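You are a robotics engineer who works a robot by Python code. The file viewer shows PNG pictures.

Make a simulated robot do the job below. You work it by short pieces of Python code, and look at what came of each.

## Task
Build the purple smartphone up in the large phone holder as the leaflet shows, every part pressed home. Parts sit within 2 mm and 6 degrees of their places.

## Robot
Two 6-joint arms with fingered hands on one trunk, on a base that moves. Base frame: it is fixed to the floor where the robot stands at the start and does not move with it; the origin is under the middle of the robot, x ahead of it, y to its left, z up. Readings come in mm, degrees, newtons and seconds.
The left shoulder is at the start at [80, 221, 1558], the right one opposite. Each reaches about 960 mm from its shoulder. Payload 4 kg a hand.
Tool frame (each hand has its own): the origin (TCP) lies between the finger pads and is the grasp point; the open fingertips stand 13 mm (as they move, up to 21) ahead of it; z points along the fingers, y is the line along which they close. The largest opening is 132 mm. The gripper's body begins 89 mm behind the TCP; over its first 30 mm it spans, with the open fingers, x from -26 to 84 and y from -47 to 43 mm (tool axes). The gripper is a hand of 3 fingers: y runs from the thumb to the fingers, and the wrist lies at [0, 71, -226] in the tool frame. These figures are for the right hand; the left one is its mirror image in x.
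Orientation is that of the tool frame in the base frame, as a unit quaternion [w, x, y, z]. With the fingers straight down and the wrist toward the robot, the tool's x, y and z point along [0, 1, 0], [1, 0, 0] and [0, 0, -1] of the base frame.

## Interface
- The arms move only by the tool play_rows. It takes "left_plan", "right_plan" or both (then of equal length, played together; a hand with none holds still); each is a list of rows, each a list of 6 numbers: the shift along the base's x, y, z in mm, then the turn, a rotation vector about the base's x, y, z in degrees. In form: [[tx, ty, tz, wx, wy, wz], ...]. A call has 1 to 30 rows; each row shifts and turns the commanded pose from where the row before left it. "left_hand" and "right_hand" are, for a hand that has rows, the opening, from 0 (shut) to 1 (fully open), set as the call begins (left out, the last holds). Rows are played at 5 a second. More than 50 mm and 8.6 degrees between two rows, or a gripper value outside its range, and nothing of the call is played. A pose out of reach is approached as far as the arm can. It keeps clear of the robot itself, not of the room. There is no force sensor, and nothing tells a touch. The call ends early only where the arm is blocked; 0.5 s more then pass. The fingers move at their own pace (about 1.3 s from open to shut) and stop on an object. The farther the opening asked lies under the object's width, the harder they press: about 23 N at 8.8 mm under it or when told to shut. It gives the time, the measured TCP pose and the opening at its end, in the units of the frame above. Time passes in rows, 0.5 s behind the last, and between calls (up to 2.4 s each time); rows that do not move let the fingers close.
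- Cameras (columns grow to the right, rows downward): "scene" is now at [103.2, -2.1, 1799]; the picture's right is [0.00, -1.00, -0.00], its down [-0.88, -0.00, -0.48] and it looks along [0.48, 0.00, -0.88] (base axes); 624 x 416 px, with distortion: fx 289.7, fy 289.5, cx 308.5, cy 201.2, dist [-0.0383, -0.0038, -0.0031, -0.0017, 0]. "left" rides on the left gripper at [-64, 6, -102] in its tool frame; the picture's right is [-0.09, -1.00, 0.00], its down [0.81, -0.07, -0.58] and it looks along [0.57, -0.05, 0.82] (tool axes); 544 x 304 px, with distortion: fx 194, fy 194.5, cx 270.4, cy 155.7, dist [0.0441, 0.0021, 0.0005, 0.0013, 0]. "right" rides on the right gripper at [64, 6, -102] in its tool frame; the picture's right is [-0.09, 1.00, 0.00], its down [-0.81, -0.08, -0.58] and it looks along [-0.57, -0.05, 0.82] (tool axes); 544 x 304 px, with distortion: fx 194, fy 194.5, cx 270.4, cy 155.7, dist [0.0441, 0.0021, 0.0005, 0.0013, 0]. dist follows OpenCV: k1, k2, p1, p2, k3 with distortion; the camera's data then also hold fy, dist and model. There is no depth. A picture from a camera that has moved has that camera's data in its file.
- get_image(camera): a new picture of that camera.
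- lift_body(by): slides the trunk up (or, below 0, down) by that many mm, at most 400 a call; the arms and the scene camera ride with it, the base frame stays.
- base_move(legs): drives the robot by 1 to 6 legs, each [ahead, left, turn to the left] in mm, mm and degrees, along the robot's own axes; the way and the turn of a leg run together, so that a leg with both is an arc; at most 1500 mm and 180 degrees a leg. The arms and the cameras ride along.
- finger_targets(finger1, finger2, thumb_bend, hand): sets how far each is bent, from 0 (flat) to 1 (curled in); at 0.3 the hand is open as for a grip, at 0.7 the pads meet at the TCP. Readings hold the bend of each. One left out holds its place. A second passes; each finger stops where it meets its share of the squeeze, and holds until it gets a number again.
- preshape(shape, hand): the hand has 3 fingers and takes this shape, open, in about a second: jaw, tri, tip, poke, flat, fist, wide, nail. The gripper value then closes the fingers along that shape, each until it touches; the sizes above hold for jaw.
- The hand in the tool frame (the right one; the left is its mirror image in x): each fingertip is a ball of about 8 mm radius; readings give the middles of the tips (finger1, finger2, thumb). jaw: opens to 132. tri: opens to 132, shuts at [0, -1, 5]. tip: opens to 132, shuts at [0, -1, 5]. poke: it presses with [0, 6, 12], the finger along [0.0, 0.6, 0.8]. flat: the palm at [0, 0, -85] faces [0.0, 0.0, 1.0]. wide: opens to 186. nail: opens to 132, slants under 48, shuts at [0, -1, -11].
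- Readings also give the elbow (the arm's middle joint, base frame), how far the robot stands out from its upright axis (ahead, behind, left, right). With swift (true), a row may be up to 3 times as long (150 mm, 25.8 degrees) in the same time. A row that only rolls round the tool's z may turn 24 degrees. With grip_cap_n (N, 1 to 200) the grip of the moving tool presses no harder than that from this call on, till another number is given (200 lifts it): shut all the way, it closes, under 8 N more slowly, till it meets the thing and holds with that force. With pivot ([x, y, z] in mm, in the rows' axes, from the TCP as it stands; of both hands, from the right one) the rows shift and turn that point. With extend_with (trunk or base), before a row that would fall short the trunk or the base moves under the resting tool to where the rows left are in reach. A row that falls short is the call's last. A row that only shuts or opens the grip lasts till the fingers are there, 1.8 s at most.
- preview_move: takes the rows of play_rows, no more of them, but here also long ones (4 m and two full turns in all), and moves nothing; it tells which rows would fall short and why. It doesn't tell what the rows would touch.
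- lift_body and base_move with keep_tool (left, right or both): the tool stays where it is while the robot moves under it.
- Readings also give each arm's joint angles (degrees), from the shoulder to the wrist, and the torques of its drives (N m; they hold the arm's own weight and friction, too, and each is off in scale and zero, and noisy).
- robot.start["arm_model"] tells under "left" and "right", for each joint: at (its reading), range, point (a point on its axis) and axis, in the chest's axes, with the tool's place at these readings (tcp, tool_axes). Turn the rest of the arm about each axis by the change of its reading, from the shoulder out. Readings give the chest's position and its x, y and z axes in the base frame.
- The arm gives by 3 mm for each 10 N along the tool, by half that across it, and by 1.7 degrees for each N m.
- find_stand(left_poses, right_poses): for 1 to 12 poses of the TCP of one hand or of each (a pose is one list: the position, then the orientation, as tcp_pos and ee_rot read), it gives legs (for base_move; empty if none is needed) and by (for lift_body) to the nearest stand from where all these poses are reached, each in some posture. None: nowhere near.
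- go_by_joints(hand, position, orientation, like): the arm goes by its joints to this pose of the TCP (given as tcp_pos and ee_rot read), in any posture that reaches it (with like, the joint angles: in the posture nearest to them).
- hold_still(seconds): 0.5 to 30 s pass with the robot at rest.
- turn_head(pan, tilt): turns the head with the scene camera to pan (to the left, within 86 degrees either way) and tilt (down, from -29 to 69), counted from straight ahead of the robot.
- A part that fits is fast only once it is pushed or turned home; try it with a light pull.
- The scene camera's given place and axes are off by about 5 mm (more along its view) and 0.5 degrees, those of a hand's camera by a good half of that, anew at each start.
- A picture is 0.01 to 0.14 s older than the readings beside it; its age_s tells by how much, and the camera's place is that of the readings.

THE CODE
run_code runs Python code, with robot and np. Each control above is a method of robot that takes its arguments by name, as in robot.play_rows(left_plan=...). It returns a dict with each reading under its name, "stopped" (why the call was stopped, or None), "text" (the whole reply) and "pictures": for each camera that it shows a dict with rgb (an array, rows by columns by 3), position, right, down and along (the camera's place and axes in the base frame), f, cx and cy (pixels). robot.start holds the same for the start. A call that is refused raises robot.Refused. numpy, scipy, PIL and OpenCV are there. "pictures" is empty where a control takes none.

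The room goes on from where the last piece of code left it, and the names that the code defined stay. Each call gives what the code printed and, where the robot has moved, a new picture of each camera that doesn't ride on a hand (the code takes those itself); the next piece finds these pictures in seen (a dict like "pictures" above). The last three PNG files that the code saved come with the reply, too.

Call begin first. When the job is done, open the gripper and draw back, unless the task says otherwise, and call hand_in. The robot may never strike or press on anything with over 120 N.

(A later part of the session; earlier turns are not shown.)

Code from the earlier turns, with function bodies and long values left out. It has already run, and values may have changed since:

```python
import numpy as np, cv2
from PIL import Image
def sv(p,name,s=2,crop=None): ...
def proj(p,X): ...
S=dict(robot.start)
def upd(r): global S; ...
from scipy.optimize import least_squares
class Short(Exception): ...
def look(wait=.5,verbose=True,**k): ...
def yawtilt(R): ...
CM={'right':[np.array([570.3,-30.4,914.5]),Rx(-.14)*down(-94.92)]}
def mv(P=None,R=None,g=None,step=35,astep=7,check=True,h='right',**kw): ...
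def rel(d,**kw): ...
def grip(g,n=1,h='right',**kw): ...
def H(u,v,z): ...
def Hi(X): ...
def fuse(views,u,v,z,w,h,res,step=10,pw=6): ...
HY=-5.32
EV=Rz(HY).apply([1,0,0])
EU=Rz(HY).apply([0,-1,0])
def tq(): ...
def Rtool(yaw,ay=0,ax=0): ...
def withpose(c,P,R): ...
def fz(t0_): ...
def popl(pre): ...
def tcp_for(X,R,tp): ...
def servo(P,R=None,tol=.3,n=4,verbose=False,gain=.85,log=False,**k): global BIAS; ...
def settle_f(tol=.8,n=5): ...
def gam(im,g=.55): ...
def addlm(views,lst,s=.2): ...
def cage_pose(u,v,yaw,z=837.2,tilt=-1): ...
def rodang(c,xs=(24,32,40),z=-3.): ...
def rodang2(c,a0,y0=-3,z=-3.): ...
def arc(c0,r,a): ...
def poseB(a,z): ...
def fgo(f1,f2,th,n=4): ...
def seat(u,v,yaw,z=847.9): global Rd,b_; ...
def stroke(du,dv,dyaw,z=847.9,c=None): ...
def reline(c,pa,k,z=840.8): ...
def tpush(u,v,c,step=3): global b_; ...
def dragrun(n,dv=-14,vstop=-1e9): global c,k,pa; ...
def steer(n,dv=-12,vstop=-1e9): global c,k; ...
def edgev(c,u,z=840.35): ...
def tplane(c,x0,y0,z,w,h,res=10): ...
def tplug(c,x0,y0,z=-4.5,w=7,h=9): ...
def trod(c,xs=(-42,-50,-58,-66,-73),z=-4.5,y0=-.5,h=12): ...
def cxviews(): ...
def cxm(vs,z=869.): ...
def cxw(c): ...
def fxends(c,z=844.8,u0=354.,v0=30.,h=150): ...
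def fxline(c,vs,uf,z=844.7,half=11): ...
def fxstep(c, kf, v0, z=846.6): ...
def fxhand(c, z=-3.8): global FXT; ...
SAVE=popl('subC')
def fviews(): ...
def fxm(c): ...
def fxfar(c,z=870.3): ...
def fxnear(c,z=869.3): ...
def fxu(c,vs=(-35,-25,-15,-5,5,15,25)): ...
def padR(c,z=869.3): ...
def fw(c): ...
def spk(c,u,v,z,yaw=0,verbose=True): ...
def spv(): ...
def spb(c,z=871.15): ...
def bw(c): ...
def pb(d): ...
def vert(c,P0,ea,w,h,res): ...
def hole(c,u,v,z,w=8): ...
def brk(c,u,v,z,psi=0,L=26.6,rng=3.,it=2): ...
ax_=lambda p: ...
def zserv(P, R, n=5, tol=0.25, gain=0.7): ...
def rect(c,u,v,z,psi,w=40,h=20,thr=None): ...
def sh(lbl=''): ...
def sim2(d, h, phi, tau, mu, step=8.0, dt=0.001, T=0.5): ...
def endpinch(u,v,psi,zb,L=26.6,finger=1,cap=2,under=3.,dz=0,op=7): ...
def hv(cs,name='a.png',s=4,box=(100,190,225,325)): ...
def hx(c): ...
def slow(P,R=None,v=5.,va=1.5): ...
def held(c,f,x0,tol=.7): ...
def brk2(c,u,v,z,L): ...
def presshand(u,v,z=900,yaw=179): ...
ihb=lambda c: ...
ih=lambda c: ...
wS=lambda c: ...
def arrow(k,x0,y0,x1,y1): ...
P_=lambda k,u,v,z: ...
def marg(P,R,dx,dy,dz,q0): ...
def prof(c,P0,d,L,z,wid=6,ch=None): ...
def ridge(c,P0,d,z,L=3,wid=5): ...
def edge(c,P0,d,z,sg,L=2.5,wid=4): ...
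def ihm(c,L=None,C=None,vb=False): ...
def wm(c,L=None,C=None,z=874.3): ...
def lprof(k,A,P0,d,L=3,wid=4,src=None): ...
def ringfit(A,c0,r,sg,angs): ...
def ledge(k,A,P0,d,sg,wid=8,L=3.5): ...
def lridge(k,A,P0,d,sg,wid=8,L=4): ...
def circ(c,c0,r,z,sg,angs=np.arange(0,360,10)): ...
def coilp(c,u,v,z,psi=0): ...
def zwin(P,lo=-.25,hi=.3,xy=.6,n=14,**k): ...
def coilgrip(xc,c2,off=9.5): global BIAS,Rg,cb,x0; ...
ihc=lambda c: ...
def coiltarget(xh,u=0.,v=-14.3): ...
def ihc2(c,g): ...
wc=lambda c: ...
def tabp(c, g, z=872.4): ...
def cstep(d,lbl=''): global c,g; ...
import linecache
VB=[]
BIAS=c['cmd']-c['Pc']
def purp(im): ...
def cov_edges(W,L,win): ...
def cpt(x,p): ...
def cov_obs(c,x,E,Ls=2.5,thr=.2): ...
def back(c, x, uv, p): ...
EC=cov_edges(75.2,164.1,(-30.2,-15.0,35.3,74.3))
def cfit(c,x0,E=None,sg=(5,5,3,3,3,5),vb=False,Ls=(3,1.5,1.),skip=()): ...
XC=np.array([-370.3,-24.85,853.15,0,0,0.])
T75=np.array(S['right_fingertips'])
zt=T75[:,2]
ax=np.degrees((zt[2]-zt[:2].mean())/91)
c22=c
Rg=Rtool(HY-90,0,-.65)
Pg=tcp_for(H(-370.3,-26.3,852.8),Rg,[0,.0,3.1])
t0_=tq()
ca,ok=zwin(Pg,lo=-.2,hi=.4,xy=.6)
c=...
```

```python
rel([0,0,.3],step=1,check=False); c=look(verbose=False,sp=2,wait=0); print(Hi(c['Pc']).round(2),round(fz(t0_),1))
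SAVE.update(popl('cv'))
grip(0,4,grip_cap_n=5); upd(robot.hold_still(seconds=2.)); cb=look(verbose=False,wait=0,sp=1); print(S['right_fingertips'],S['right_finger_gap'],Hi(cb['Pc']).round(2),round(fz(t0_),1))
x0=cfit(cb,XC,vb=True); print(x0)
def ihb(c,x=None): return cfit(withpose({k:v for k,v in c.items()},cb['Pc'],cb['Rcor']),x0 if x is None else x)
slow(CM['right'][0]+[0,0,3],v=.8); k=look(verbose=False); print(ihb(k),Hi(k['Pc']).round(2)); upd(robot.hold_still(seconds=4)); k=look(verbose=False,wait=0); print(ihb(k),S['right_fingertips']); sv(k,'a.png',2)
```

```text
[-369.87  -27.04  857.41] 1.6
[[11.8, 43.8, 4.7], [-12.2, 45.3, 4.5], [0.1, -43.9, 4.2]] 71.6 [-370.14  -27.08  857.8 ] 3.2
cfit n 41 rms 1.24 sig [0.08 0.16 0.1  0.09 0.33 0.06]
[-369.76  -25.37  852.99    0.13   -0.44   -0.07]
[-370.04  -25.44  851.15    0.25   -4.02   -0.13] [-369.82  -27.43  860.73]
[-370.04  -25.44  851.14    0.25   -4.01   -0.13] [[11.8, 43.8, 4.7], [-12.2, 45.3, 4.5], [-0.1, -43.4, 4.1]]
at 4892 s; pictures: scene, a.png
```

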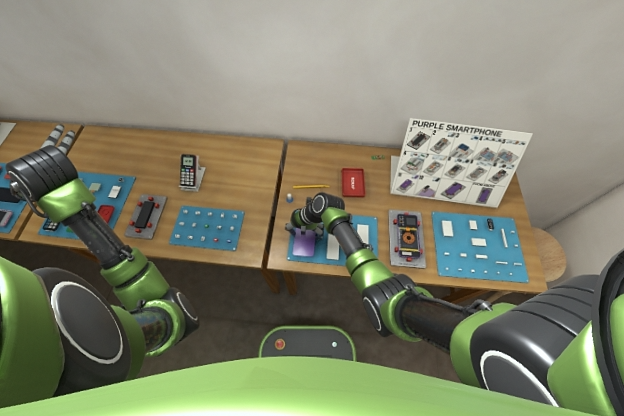

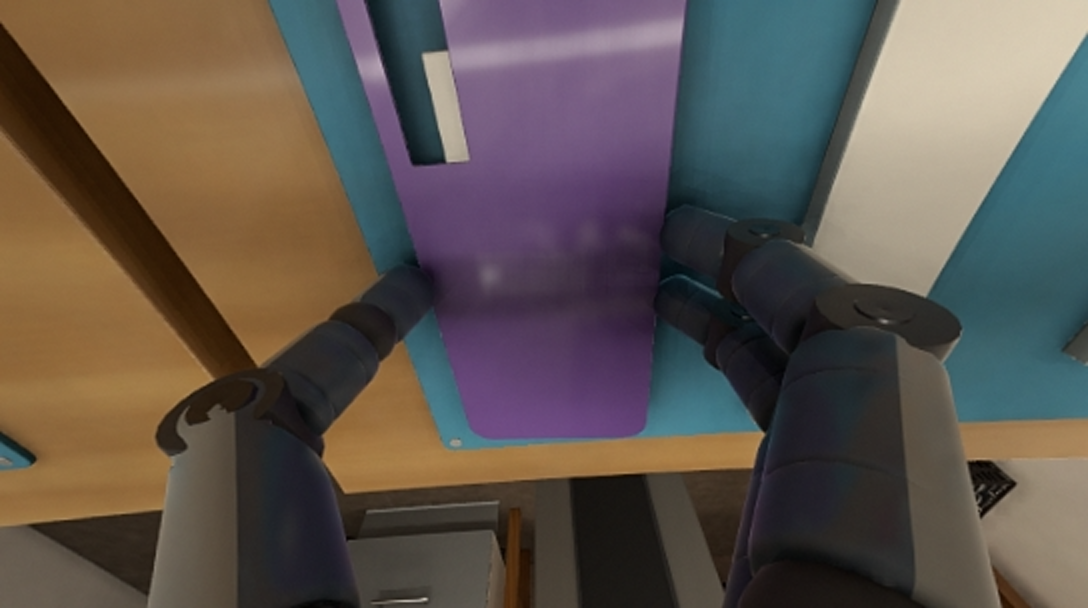

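```python
def zc(c,box,s=7): return gam(cv2.resize(c['rgb'][box[0]:box[1],box[2]:box[3]],None,fx=s,fy=s,interpolation=cv2.INTER_CUBIC),.55)
Image.fromarray(np.vstack([np.hstack([zc(c,(115,180,170,235)) for c in (ca,cb,k)]),np.hstack([zc(c,(95,165,315,380)) for c in (ca,cb,k)])])).save('a.png')
print(cfit(k,XC,vb=True))
```

```text
cfit n 41 rms 1.07 sig [0.08 0.16 0.1  0.1  0.36 0.05]
[-369.71  -25.78  854.11    0.21   -4.1    -0.11]
at 4892 s; pictures: a.png
```

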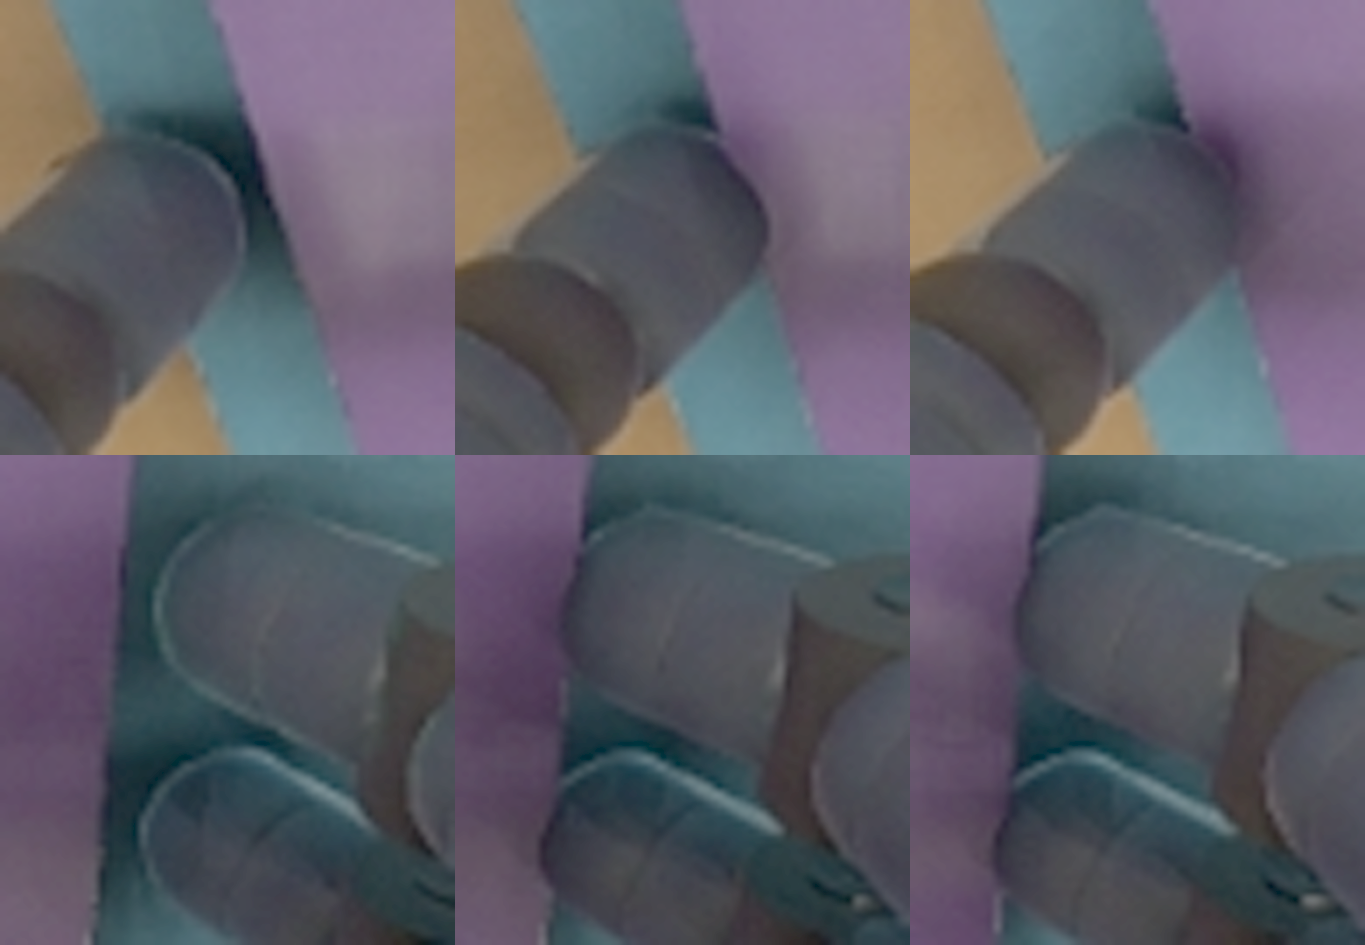

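```python
def ballpts(c,tp,r=8.):
    C=c['Pc']+c['Rcor'].apply(tp); d=C-c['position']; L=np.linalg.norm(d); d/=L; a=np.cross(d,[0,0,1.]); a/=np.linalg.norm(a); b=np.cross(d,a); t=np.radians(np.arange(0,360,6))
    return proj(c,C-d*r*r/L+r*np.sqrt(1-r*r/L/L)*(np.cos(t)[:,None]*a+np.sin(t)[:,None]*b))
def zov(c,box,tips,s=7,dz=(0,-1.5)):
    im=zc(c,box,s).copy()
    for tp in tips:
        for d,col in zip(dz,((255,255,0),(255,60,60))):
            for p in ballpts(c,np.array(tp)+[0,0,d]): cv2.circle(im,(int((p[0]-box[2]+.5)*s),int((p[1]-box[0]+.5)*s)),1,col,-1)
    return im
def nomt(c): T=c['tips'].copy(); T[:,0]=[12,-12,0]; T[:,2]=[5,5,4]; return T
Image.fromarray(np.vstack([np.hstack([zov(c,(115,180,170,235),nomt(c)) for c in (c22,cb,k)]),np.hstack([zov(c,(95,165,315,380),nomt(c)) for c in (c22,cb,k)])])).save('a.png')
```

```text
at 4892 s; pictures: a.png
```

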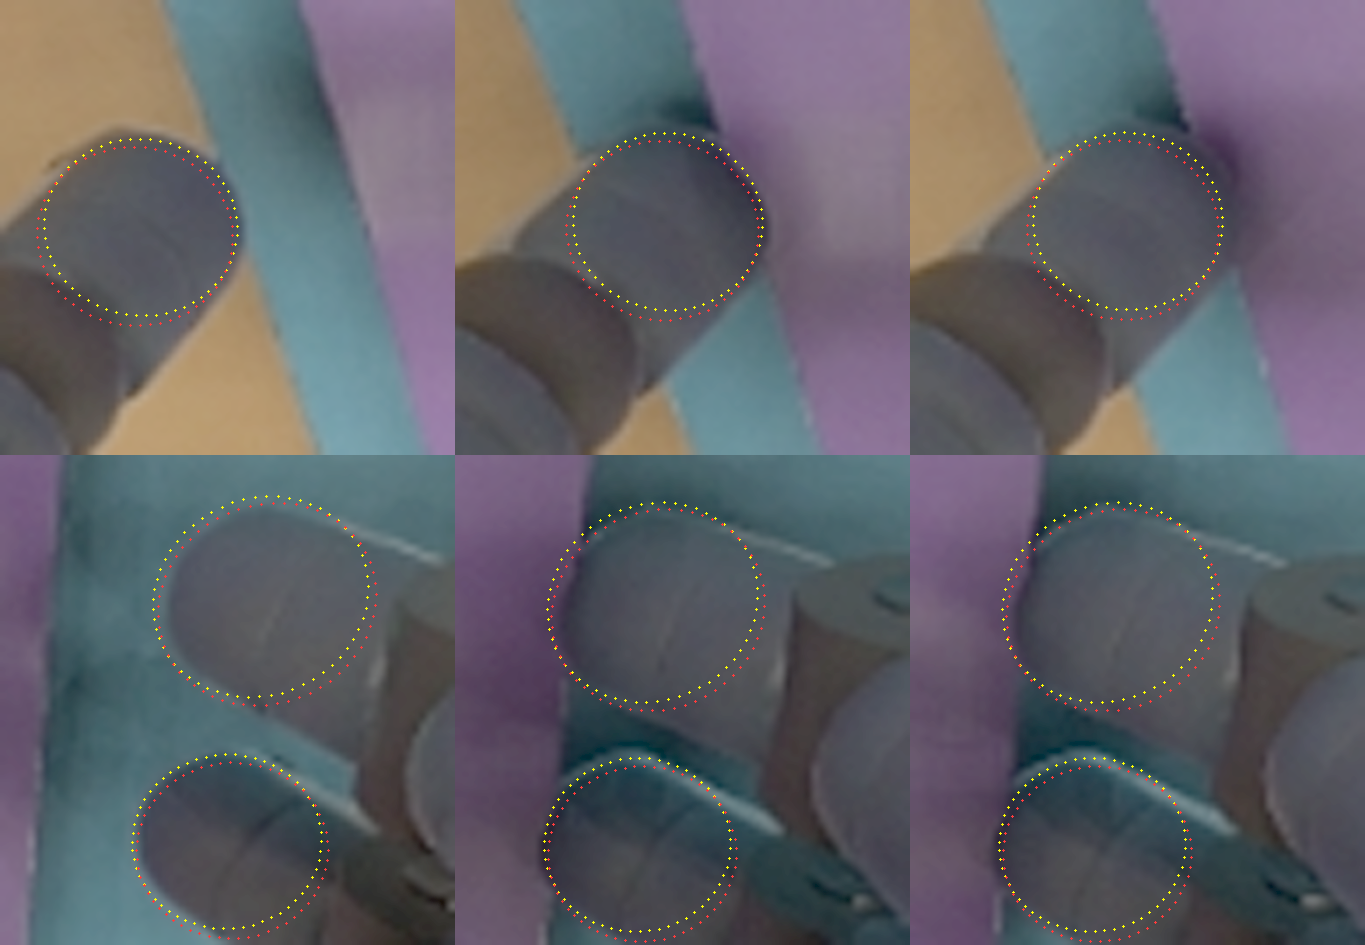

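```python
for i in range(4):
    rel([0,0,-.7],step=1,check=False); c=look(verbose=False,wait=0,sp=1.2); print(Hi(c['Pc']).round(2),round(fz(t0_),1),cfit(c,[-369.7,-25.6,853.6,0,-2,0]),S['right_fingertips'])
grip(82/132,5,grip_cap_n=200); c=look(verbose=False,sp=1.2); print(Hi(c['Pc']).round(2),round(fz(t0_),1),cfit(c,XC),S['right_fingertips'],c['nfid'],c['sig'].round(2)); sv(c,'a.png',2)
```

```text
[-369.91  -27.73  860.54] 1.5 [-369.8   -26.04  853.92    0.23   -4.05   -0.13] [[11.8, 43.8, 4.7], [-12.2, 45.3, 4.5], [-0.1, -43.4, 4.1]]
[-369.98  -27.68  860.1 ] 3.0 [-369.79  -26.25  853.66    0.27   -3.67   -0.11] [[11.8, 43.8, 4.7], [-12.2, 45.3, 4.5], [-0.1, -43.4, 4.1]]
[-370.08  -27.81  859.9 ] 3.0 [-369.88  -26.11  853.58    0.13   -3.79   -0.07] [[11.8, 43.8, 4.7], [-12.2, 45.3, 4.5], [0.2, -41.1, 3.6]]
[-370.25  -27.74  859.51] 5.1 [-370.02  -26.35  853.65    0.2    -4.33   -0.1 ] [[11.8, 43.8, 4.7], [-12.2, 45.3, 4.5], [0.2, -41.1, 3.6]]
[-369.65  -27.43  857.6 ] -0.9 [-368.44  -26.12  852.75    0.2    -0.06   -0.09] [[11.9, 48.9, 4.5], [-11.6, 49.1, 5.2], [-0.1, -49.7, 4.4]] 2 [0.94 0.47 0.71 0.11 0.13 0.08]
at 4896 s; pictures: scene, a.png
```

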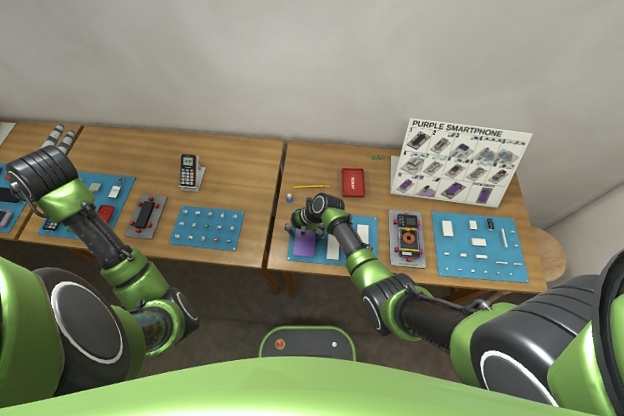

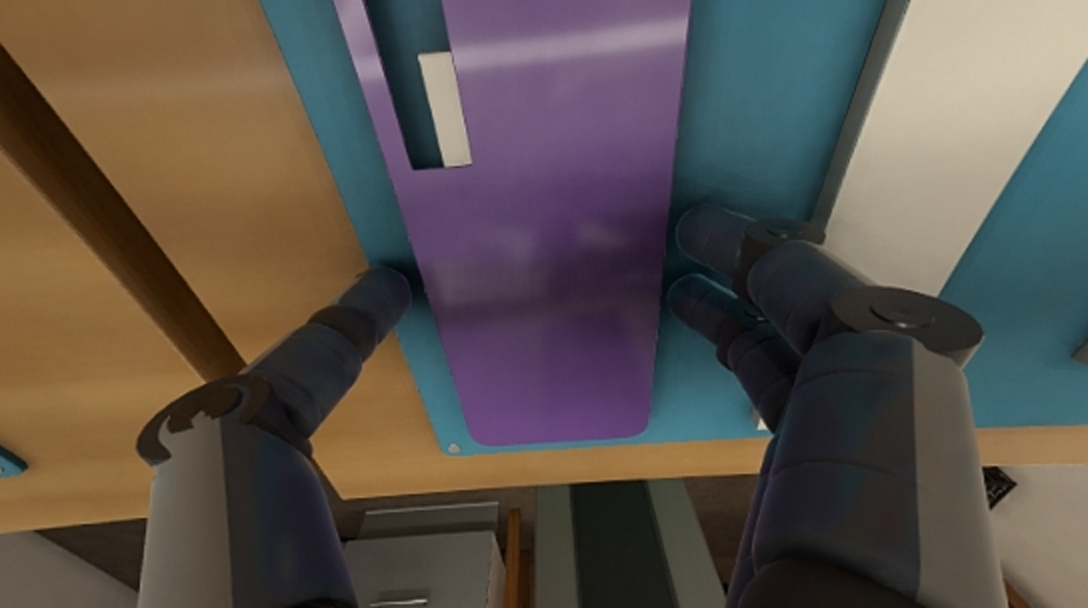

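```python
rel([0,0,4],step=2,check=False); c=look(verbose=False,sp=1.2); XC=cfit(c,[-368.5,-25.5,853.15,0,0,0],sg=(5,5,3,.01,.01,5)); print(XC,Hi(c['Pc']).round(2)); XC[2]=853.15
def clook(wait=0):
    c=look(verbose=False,wait=wait,sp=1.2); x=cfit(c,XC,sg=(5,5,3,.15,.15,5)); c['rel']=Hi(c['Pc'])-x[:3]+XC[:3]; c['x']=x; return c
def feel(ax,z0):
    R=Rtool(HY-90,0,ax); mv(H(XC[0],XC[1]-1.3,z0+2)+BIAS,R,step=2,astep=1,check=False); mv(H(XC[0],XC[1]-1.3,z0)+BIAS,R,step=1,check=False); c=clook(.5); t_=tq(); print(' start',c['rel'].round(2),(yawtilt(c['Rcor'])-[HY,0,0]).round(2))
    for i in range(12):
        rel([0,0,-.5],step=1,check=False); c=clook(); F=fz(t_); print('  ',c['rel'].round(2),round(c['cmd'][2],2),(yawtilt(c['Rcor'])-[HY,0,0]).round(2),round(F,1))
        if F>3.2: break
    rel([0,0,5],step=2,check=False)
print('thumb'); feel(-3,860.5)
print('fingers'); feel(2,861)
```

```text
[-368.41  -25.48  852.89    0.     -0.     -0.13] [-369.39  -27.16  861.52]
thumb
 start [-368.42  -26.2   860.43] [-90.07  -2.84   0.11]
   [-368.31  -26.28  860.02] 860.37 [-90.07  -2.85   0.11] 0.2
   [-368.31  -26.3   859.78] 859.87 [-90.04  -2.75   0.18] 0.8
   [-368.3   -26.2   859.85] 859.37 [-90.05  -2.75   0.17] 0.9
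   [-368.32  -26.26  859.65] 858.87 [-90.04  -2.73   0.15] 0.8
   [-368.53  -26.23  859.45] 858.37 [-90.04  -2.69   0.13] 4.1
fingers
 start [-368.89  -25.76  861.46] [-90.09   2.1   -0.13]
   [-368.61  -26.54  860.78] 860.87 [-90.1    2.07  -0.12] -0.8
   [-368.65  -26.87  860.69] 860.37 [-90.07   2.08  -0.12] -0.4
   [-368.69  -26.05  860.18] 859.87 [-90.09   2.06  -0.15] -1.2
   [-368.63  -25.77  860.05] 859.37 [-90.12   2.03  -0.14] -0.6
   [-368.62  -25.74  859.98] 858.87 [-90.1    2.02  -0.15] 0.5
   [-368.58  -25.79  859.72] 858.37 [-90.14   1.94  -0.15] 1.6
   [-368.61  -25.75  859.54] 857.87 [-90.15   1.85  -0.11] 2.6
   [-368.69  -25.88  859.44] 857.37 [-90.1    1.79  -0.14] 2.8
   [-368.81  -25.83  859.3 ] 856.87 [-90.14   1.74  -0.15] 3.1
   [-368.81  -25.69  859.21] 856.37 [-90.19   1.8   -0.11] 4.8
at 4911 s; pictures: scene
```

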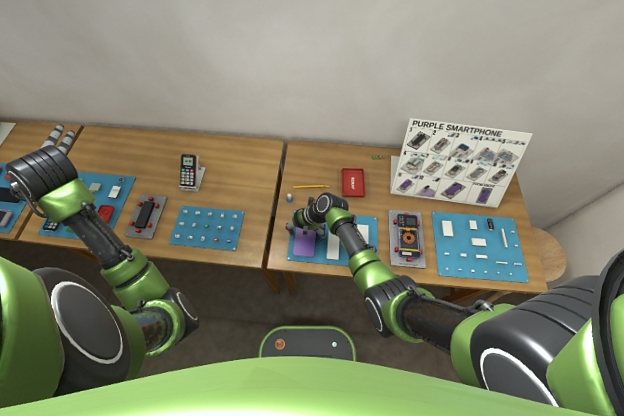

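```python
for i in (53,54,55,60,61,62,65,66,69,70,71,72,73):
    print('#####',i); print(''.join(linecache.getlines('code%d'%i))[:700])
mv(H(-368.4,-26.8,880)+BIAS,Rtool(HY-90),step=5); G=[]
for sh in ('jaw','tri','tip','nail'):
    upd(robot.preshape(shape=sh,hand='right')); grip(75/132,5,grip_cap_n=200); settle_f(); c=look(verbose=False,wait=0); G.append(c); print(sh,S['right_fingertips'],S['right_bend'],S['right_finger_gap'])
Image.fromarray(np.vstack([np.hstack([zc(c,(115,200,150,235),4) for c in G]),np.hstack([zc(c,(95,180,315,400),4) for c in G])])).save('a.png')
```

```text
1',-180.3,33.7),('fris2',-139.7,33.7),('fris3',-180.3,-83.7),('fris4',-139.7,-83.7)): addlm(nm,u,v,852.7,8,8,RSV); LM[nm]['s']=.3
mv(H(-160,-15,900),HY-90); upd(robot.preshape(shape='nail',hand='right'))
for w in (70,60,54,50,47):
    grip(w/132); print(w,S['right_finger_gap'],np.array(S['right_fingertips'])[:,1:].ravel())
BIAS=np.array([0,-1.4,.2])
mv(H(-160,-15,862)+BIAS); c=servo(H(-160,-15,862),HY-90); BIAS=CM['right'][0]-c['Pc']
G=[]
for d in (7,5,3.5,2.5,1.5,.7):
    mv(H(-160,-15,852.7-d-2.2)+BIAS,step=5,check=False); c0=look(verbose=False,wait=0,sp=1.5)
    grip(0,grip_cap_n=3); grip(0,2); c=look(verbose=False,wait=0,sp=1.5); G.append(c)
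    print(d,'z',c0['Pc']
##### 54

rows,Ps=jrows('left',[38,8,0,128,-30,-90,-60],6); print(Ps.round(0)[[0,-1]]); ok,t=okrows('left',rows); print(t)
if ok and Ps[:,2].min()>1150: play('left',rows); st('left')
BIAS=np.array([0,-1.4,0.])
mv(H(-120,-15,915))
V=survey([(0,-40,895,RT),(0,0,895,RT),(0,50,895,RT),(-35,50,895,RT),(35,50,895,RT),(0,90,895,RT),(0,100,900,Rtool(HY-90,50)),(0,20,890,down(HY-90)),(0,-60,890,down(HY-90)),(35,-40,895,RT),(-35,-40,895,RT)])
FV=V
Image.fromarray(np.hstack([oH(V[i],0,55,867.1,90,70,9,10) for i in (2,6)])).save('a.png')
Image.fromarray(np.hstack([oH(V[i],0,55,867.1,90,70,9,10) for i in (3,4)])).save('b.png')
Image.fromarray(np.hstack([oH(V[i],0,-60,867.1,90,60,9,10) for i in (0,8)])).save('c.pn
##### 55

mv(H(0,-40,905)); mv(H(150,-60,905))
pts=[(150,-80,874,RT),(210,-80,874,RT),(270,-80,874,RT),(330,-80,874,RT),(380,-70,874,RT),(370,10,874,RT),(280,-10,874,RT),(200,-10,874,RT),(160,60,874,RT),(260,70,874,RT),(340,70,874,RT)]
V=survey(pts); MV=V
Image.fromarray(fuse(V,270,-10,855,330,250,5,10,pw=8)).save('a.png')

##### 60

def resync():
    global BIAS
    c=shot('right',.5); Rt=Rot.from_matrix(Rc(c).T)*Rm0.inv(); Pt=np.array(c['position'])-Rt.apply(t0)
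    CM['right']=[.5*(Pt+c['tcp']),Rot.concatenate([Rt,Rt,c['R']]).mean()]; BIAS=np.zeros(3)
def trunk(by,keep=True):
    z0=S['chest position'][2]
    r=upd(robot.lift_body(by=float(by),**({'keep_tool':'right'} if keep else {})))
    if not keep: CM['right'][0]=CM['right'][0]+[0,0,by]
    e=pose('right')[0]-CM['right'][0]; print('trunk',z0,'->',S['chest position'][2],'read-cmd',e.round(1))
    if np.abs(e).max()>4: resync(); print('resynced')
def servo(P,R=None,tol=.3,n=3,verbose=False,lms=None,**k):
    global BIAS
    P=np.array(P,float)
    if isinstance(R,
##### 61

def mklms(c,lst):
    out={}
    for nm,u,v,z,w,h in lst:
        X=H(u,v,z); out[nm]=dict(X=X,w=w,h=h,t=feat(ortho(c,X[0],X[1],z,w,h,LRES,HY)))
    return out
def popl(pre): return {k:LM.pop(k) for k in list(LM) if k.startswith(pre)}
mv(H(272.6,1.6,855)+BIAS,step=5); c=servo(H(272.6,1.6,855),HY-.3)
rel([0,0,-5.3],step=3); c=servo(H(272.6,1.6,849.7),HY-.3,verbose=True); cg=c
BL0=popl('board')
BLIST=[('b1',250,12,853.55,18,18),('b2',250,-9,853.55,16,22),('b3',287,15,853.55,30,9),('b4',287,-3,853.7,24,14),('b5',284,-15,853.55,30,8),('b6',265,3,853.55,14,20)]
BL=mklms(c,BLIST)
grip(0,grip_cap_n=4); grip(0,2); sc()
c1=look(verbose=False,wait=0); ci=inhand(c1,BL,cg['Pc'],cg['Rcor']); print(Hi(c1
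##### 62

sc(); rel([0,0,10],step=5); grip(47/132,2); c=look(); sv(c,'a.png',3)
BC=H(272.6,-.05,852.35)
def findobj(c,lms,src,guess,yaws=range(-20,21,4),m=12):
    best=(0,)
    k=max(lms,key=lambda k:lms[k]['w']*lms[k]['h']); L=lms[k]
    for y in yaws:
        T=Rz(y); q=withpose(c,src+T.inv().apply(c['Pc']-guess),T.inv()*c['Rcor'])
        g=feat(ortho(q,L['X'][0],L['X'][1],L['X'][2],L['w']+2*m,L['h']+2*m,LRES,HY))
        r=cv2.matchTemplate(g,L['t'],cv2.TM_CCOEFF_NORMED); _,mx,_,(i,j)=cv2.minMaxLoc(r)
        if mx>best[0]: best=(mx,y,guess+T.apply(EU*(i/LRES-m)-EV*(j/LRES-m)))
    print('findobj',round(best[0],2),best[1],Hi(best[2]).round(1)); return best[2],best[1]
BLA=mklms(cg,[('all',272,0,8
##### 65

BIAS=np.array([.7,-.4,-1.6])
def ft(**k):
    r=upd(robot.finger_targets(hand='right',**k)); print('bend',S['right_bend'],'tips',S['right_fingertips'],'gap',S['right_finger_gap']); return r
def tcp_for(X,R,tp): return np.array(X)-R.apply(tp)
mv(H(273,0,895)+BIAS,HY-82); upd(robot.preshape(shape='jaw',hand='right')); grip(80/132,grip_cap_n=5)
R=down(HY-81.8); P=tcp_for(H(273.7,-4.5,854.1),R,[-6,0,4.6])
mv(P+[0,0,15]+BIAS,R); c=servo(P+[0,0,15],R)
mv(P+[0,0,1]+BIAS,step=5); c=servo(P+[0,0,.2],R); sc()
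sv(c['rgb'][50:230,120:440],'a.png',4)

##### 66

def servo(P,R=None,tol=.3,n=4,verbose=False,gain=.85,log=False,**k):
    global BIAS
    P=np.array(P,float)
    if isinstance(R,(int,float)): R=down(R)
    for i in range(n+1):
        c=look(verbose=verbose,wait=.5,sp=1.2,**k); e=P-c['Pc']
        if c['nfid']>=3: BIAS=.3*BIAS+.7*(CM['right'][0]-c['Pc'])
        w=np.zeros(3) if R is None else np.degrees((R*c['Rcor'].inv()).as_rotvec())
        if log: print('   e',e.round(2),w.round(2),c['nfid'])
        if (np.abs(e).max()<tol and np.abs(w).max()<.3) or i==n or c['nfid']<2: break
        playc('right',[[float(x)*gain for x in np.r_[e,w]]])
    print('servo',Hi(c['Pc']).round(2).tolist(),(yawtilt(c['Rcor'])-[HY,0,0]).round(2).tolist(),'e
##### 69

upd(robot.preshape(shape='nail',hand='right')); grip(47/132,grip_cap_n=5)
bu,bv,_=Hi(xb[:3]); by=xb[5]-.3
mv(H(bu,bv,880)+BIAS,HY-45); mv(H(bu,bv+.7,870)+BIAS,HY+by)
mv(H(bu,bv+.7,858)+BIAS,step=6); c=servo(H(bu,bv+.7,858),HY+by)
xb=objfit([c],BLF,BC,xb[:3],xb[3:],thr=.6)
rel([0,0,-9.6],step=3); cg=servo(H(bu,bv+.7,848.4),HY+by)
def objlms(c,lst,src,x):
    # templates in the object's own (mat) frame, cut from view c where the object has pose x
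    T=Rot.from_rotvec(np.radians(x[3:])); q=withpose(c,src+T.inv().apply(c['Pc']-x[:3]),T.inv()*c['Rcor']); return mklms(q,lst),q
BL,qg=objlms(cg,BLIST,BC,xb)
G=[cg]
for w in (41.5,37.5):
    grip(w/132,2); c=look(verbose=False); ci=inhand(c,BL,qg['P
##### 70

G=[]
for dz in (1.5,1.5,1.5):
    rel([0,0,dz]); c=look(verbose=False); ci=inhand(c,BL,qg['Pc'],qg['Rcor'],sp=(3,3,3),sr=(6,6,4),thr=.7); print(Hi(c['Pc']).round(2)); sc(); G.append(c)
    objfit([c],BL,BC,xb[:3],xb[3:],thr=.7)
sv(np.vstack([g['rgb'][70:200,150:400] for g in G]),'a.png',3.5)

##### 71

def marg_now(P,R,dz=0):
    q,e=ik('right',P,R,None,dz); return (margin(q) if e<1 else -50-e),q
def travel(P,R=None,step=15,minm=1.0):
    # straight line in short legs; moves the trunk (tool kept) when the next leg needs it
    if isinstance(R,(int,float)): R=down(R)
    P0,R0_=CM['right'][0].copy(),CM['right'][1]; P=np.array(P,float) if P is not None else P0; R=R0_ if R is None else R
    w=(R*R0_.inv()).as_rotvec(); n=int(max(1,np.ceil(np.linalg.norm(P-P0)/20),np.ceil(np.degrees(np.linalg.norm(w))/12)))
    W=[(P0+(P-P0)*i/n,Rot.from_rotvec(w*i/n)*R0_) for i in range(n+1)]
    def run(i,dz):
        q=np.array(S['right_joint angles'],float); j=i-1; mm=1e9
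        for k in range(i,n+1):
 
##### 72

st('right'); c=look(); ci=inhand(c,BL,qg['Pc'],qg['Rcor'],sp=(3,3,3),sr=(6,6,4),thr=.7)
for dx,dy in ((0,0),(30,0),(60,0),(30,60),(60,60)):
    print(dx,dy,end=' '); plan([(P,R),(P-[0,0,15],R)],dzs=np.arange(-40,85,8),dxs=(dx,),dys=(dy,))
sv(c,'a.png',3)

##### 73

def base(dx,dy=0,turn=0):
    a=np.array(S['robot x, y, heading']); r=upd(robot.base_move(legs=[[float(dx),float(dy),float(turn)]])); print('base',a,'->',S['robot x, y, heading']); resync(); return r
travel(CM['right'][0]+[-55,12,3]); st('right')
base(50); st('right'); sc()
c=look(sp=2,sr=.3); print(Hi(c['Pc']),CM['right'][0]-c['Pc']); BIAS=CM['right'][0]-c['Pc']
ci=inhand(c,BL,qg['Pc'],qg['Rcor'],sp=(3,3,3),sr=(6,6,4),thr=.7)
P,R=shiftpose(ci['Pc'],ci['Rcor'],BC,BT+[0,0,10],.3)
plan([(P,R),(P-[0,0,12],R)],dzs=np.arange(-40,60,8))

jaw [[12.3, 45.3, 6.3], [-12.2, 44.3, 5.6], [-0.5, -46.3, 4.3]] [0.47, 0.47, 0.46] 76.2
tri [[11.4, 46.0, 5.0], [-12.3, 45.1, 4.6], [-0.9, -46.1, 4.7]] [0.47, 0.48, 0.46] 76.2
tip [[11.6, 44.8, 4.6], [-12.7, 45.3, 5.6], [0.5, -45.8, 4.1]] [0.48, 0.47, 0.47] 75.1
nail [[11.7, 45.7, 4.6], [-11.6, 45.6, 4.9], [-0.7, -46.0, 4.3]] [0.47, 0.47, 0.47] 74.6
at 4928 s; pictures: scene, a.png
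```

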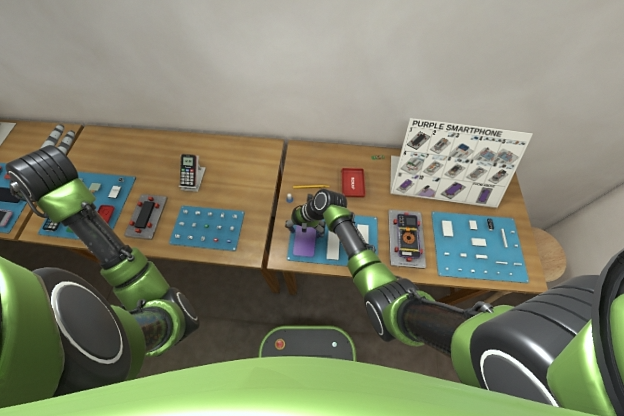

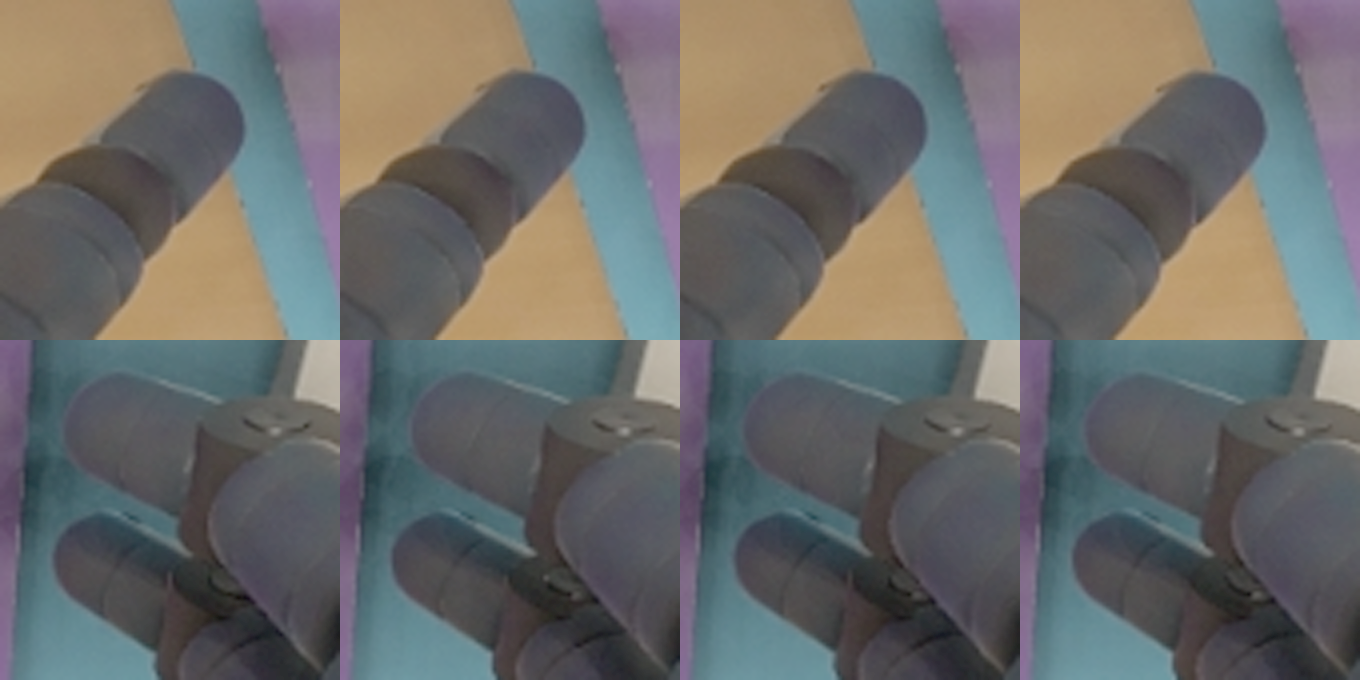

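```python
upd(robot.preshape(shape='jaw',hand='right')); grip(81/132,5,grip_cap_n=200); settle_f()
Rg=Rtool(HY-90+XC[5],0,-.6); Pg=H(XC[0]-.2,XC[1]-1.3,857.9)
mv(Pg+BIAS+[0,0,5],Rg,step=4); c=clook(.5); e=H(*(Hi(Pg)+[0,0,5]))-H(*c['rel']); print(e.round(2),(yawtilt(c['Rcor'])-[HY,0,0]).round(2)); rel([e[0]*.8,e[1]*.8,-3.3+e[2]],step=2,check=False); c=clook(.5); t0_=tq()
for i in range(8):
    print(c['rel'].round(2),(yawtilt(c['Rcor'])-[HY,0,0]).round(2),round(fz(t0_),1))
    if c['rel'][2]<858.1: break
    rel([0,0,-.45],step=1,check=False); c=clook()
ca=c
grip(72.5/132,5,grip_cap_n=2); cb=look(verbose=False,wait=1,sp=1.2); x0=cfit(cb,XC); print('closed',x0,S['right_fingertips'],S['right_finger_gap'],Hi(cb['Pc']).round(2),round(fz(t0_),1))
G=[cb]
for i in range(5):
    rel([0,0,.7],step=1,check=False); k=look(verbose=False,wait=0,sp=1.2); G.append(k); a=ihb(k); print(Hi(k['Pc']).round(2),(a-x0).round(2),S['right_fingertips'],round(fz(t0_),1))
    if abs(a[2]-x0[2])>1.2: break
Image.fromarray(np.vstack([np.hstack([zc(c,(115,180,170,235)) for c in (ca,cb,k)]),np.hstack([zc(c,(95,165,315,380)) for c in (ca,cb,k)])])).save('a.png')
```

```text
[-0.1  -0.27 -0.8 ] [-90.06  -0.48  -0.01]
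[-368.44  -26.58  859.56] [-90.07  -0.5   -0.03] 0.0
[-368.36  -26.75  859.26] [-90.1   -0.51  -0.02] -0.2
[-368.29  -26.6   858.83] [-90.09  -0.5   -0.03] 0.5
[-368.25  -26.8   858.4 ] [-90.08  -0.58  -0.01] -0.1
[-368.14  -26.67  857.86] [-90.06  -0.52  -0.01] 0.9
closed [-367.77  -26.12  852.69    0.23   -0.24   -0.35] [[12.1, 44.4, 5.4], [-12.1, 44.8, 5.1], [-0.2, -45.2, 4.4]] 73.0 [-368.09  -27.09  857.47] 2.0
[-367.89  -26.4   857.58] [-0.04 -0.14 -0.09  0.04 -0.11  0.06] [[12.1, 44.4, 5.4], [-12.1, 44.8, 5.1], [-0.2, -45.2, 4.4]] 1.2
[-369.07  -25.93  858.61] [-0.07  0.14 -0.22  0.22 -0.22  0.02] [[12.1, 44.4, 5.4], [-12.1, 44.8, 5.1], [-0.2, -45.2, 4.4]] 0.9
[-368.58  -25.75  858.8 ] [-0.07  0.12 -0.2   0.24 -0.26  0.02] [[12.1, 44.4, 5.4], [-12.1, 44.8, 5.1], [-0.2, -45.2, 4.4]] 1.0
[-368.67  -25.85  859.78] [-0.07  0.18 -0.21  0.22 -0.25  0.04] [[12.1, 44.4, 5.4], [-12.1, 44.8, 5.1], [-0.2, -45.2, 4.4]] 2.5
[-368.6   -25.67  860.11] [-0.09  0.21 -0.21  0.22 -0.35  0.04] [[12.1, 44.4, 5.4], [-12.1, 44.8, 5.1], [-0.2, -45.2, 4.4]] 1.3
at 4941 s; pictures: scene, a.png
```

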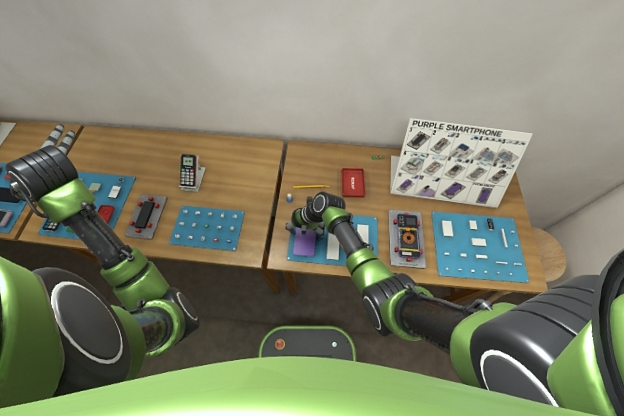

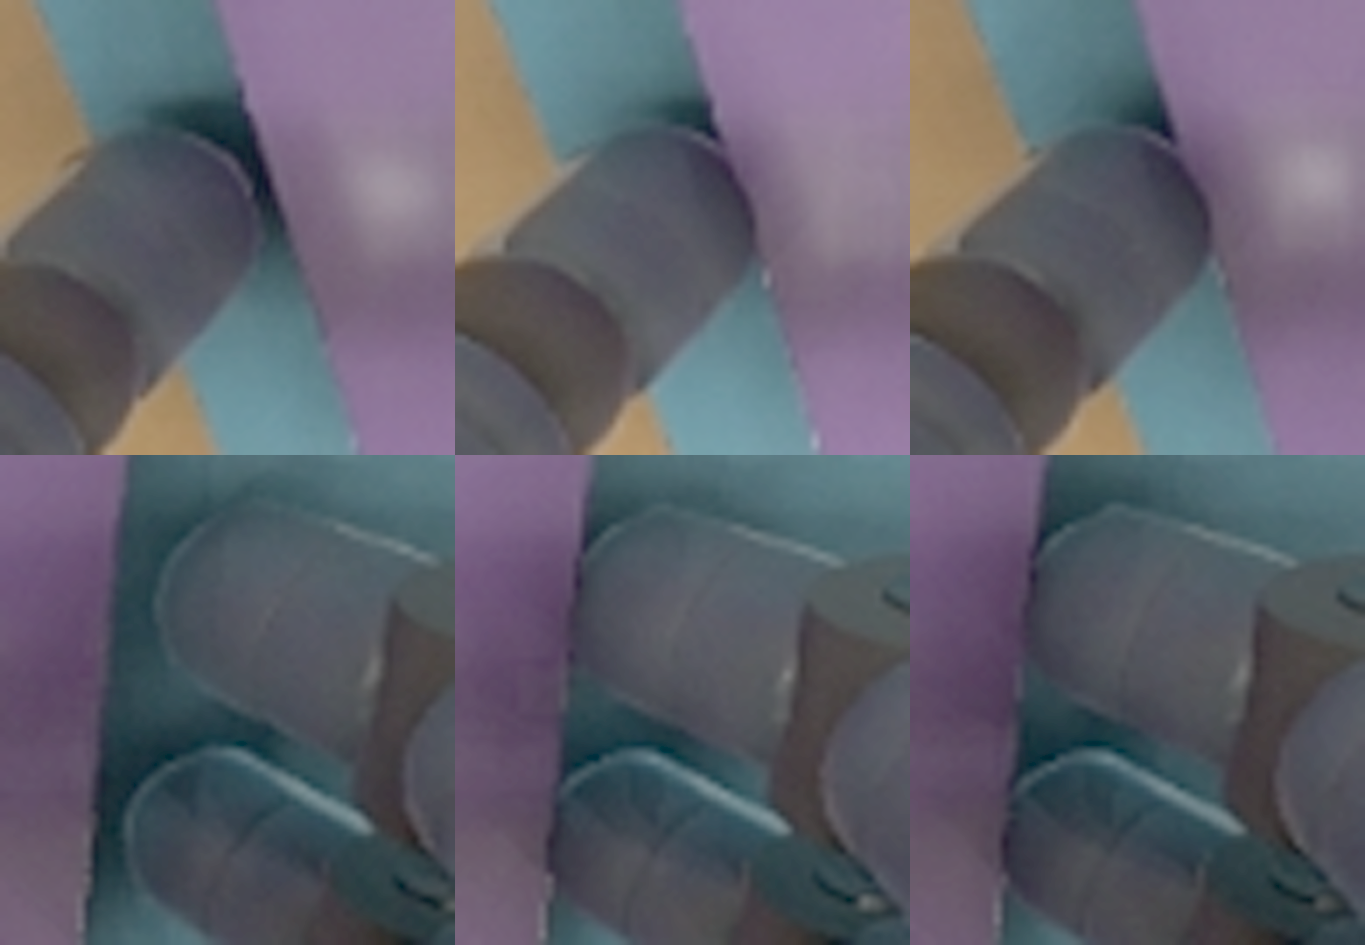

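```python
for i in range(4):
    upd(robot.hold_still(seconds=4)); k=look(verbose=False,wait=0,sp=1.2); print(S['time'],Hi(k['Pc']).round(2),(ihb(k)-x0).round(2),S['right_fingertips'])
slow(CM['right'][0]+[0,0,2],v=1); k=look(verbose=False,wait=0,sp=1.2); print(S['time'],Hi(k['Pc']).round(2),(ihb(k)-x0).round(2),S['right_fingertips'])
```

```text
4945.3 [-368.59  -25.79  860.14] [-0.09  0.23 -0.18  0.23 -0.3   0.03] [[12.1, 44.4, 5.4], [-12.1, 44.8, 5.1], [-0.2, -45.2, 4.4]]
4949.3 [-368.58  -25.81  860.14] [-0.08  0.19 -0.21  0.23 -0.3   0.04] [[12.1, 44.4, 5.4], [-12.1, 44.8, 5.1], [-0.2, -45.2, 4.4]]
4953.3 [-368.63  -25.67  860.14] [-0.08  0.12 -0.25  0.24 -0.31  0.04] [[12.1, 44.4, 5.4], [-12.1, 44.8, 5.1], [-0.2, -45.2, 4.4]]
4957.3 [-368.57  -25.79  860.15] [-0.07  0.25 -0.19  0.21 -0.31  0.05] [[12.1, 44.4, 5.4], [-12.1, 44.8, 5.1], [-0.2, -45.2, 4.4]]
4958.7 [-368.25  -25.58  862.31] [-0.1   0.36 -0.13  0.16 -0.4   0.06] [[12.1, 44.4, 5.4], [-12.1, 44.8, 5.1], [-0.2, -45.2, 4.4]]
at 4959 s; pictures: scene
```

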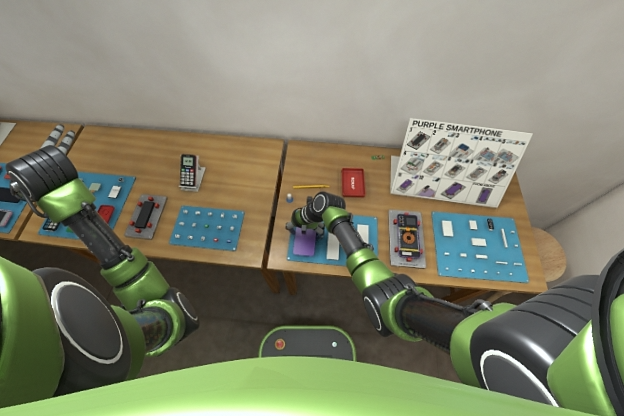

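```python
def chk(lbl='',lim=1.3):
    global k,BIAS
    k=look(verbose=False,wait=0,sp=2.5); a=ihb(k); d=a-x0; print(lbl,S['time'],Hi(k['Pc']).round(2),k['nfid'],d.round(2),S['right_finger_gap'])
    if abs(d[2])>lim or np.abs(d[3:5]).max()>1.6: raise Short('slipping')
    return a
slow(CM['right'][0]+[0,0,8.5],v=1.5); chk('up')
slow(CM['right'][0]+EU*50,v=4); chk()
slow(CM['right'][0]+EU*53,v=4); chk('riser 1')
slow(CM['right'][0]+EU*105,v=5); chk('riser 2'); sv(k,'a.png',2)
```

```text
up 4960.8 [-368.26  -25.64  870.39] 3 [-0.17  0.31 -0.18  0.2  -0.76  0.03] 73.0
 4964.4 [-318.83  -25.71  871.3 ] 3 [ -4.31   0.12   0.34   0.96 -10.32  -1.14] 72.1
Traceback (most recent call last):
  File "code540", line 7, in <module>
    slow(CM['right'][0]+EU*50,v=4); chk()
                                    ~~~^^
  File "code540", line 4, in chk
    if abs(d[2])>lim or np.abs(d[3:5]).max()>1.6: raise Short('slipping')
                                                  ^^^^^^^^^^^^^^^^^^^^^^^
Short: slipping
at 4964 s; pictures: scene
```

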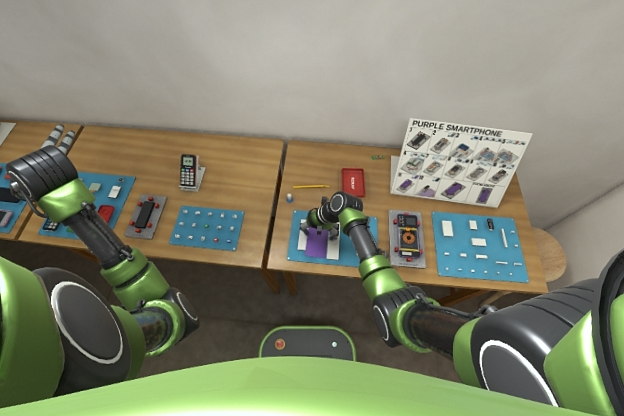

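```python
sv(k,'a.png',2); print(S['right_fingertips'],S['right_finger_gap'])
k2=look(verbose=False,wait=0,sp=2.5); sv(k2,'b.png',2); print(S['time'],S['right_fingertips'])
```

```text
[[11.7, 43.3, 4.6], [-11.6, 43.8, 5.0], [-0.2, -45.2, 4.4]] 72.1
4964.4 [[11.7, 43.3, 4.6], [-11.6, 43.8, 5.0], [-0.2, -45.2, 4.4]]
at 4964 s; pictures: a.png, b.png
```

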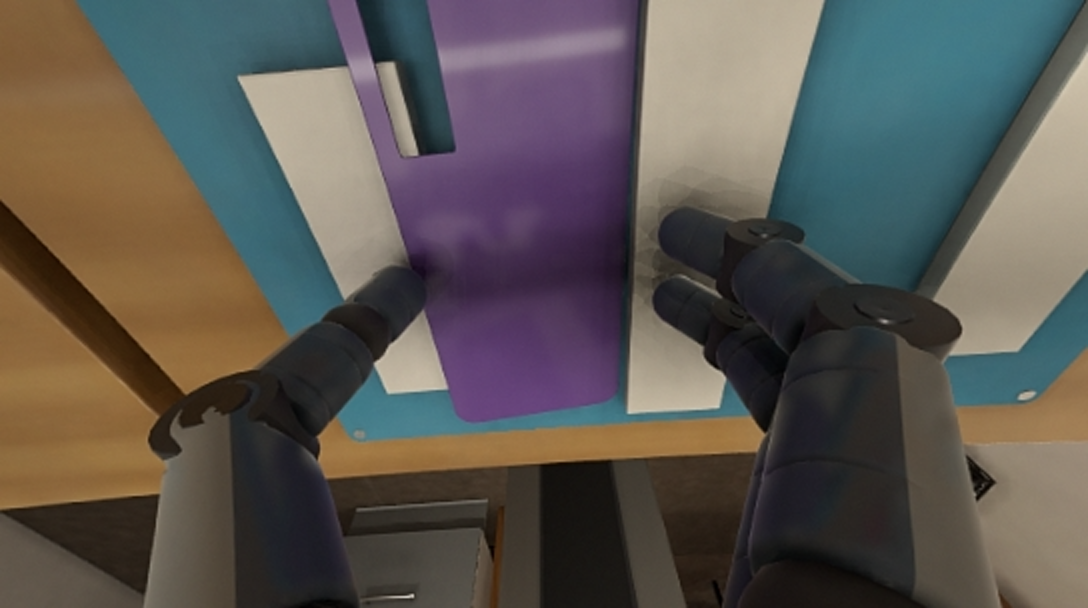

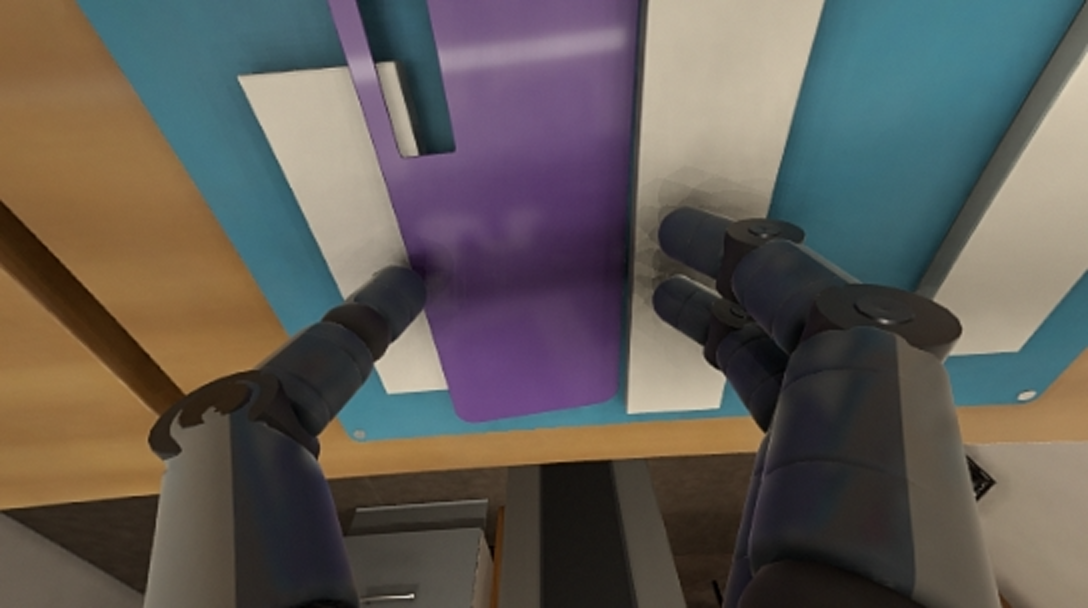

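```python
rel([0,0,14],step=7); grip(100/132,4,grip_cap_n=200); c1=look(sp=2); xl=cfit(c1,[-325,-26,849.8,0,7.5,0],vb=True,Ls=(5,3,1.5,1)); print(xl)
rel(EV*35,step=15); c2=look(sp=2); print(cfit(c2,xl,vb=True))
Image.fromarray(gam(fuse([c1,c2],-335,-25,852.35,180,200,4,10),.7)).save('a.png')
print(Hi(cpt(xl,[-37.35,0])[0]).round(1),Hi(cpt(xl,[37.35,0])[0]).round(1))
```

```text
loc {'lBR': 0.1, 'lBL': 0.32} {'frisL': (10, 0.04), 'frisR': (5, 0.02), 'matLL': (10, -0.05), 'matLB': (9, 0.01)} d [ 1.32 -0.57  0.49 -0.    0.06  0.05] sig [0.29 0.18 0.09 0.07 0.07 0.06]
cfit n 43 rms 1.45 sig [0.11 0.19 0.2  0.2  0.58 0.1 ]
[-325.11  -23.68  849.35   -0.34    6.09   -0.82]
loc {'lTL': 1.23} {'frisL': (6, -0.01), 'frisR': (6, -0.0), 'frisT': (5, 0.02), 'matLL': (10, -0.03), 'matLB': (10, 0.06), 'matLT': (6, -0.04)} d [ 0.67 -0.7   0.33 -0.05 -0.01  0.09] sig [0.07 0.2  0.08 0.07 0.06 0.02]
cfit n 55 rms 1.37 sig [0.09 0.07 0.21 0.15 0.41 0.08]
[-325.06  -23.87  849.12   -0.5     6.54   -0.73]
[-362.2  -23.1  853.3] [-288.   -24.2  845.4]
at 4969 s; pictures: scene, a.png
```

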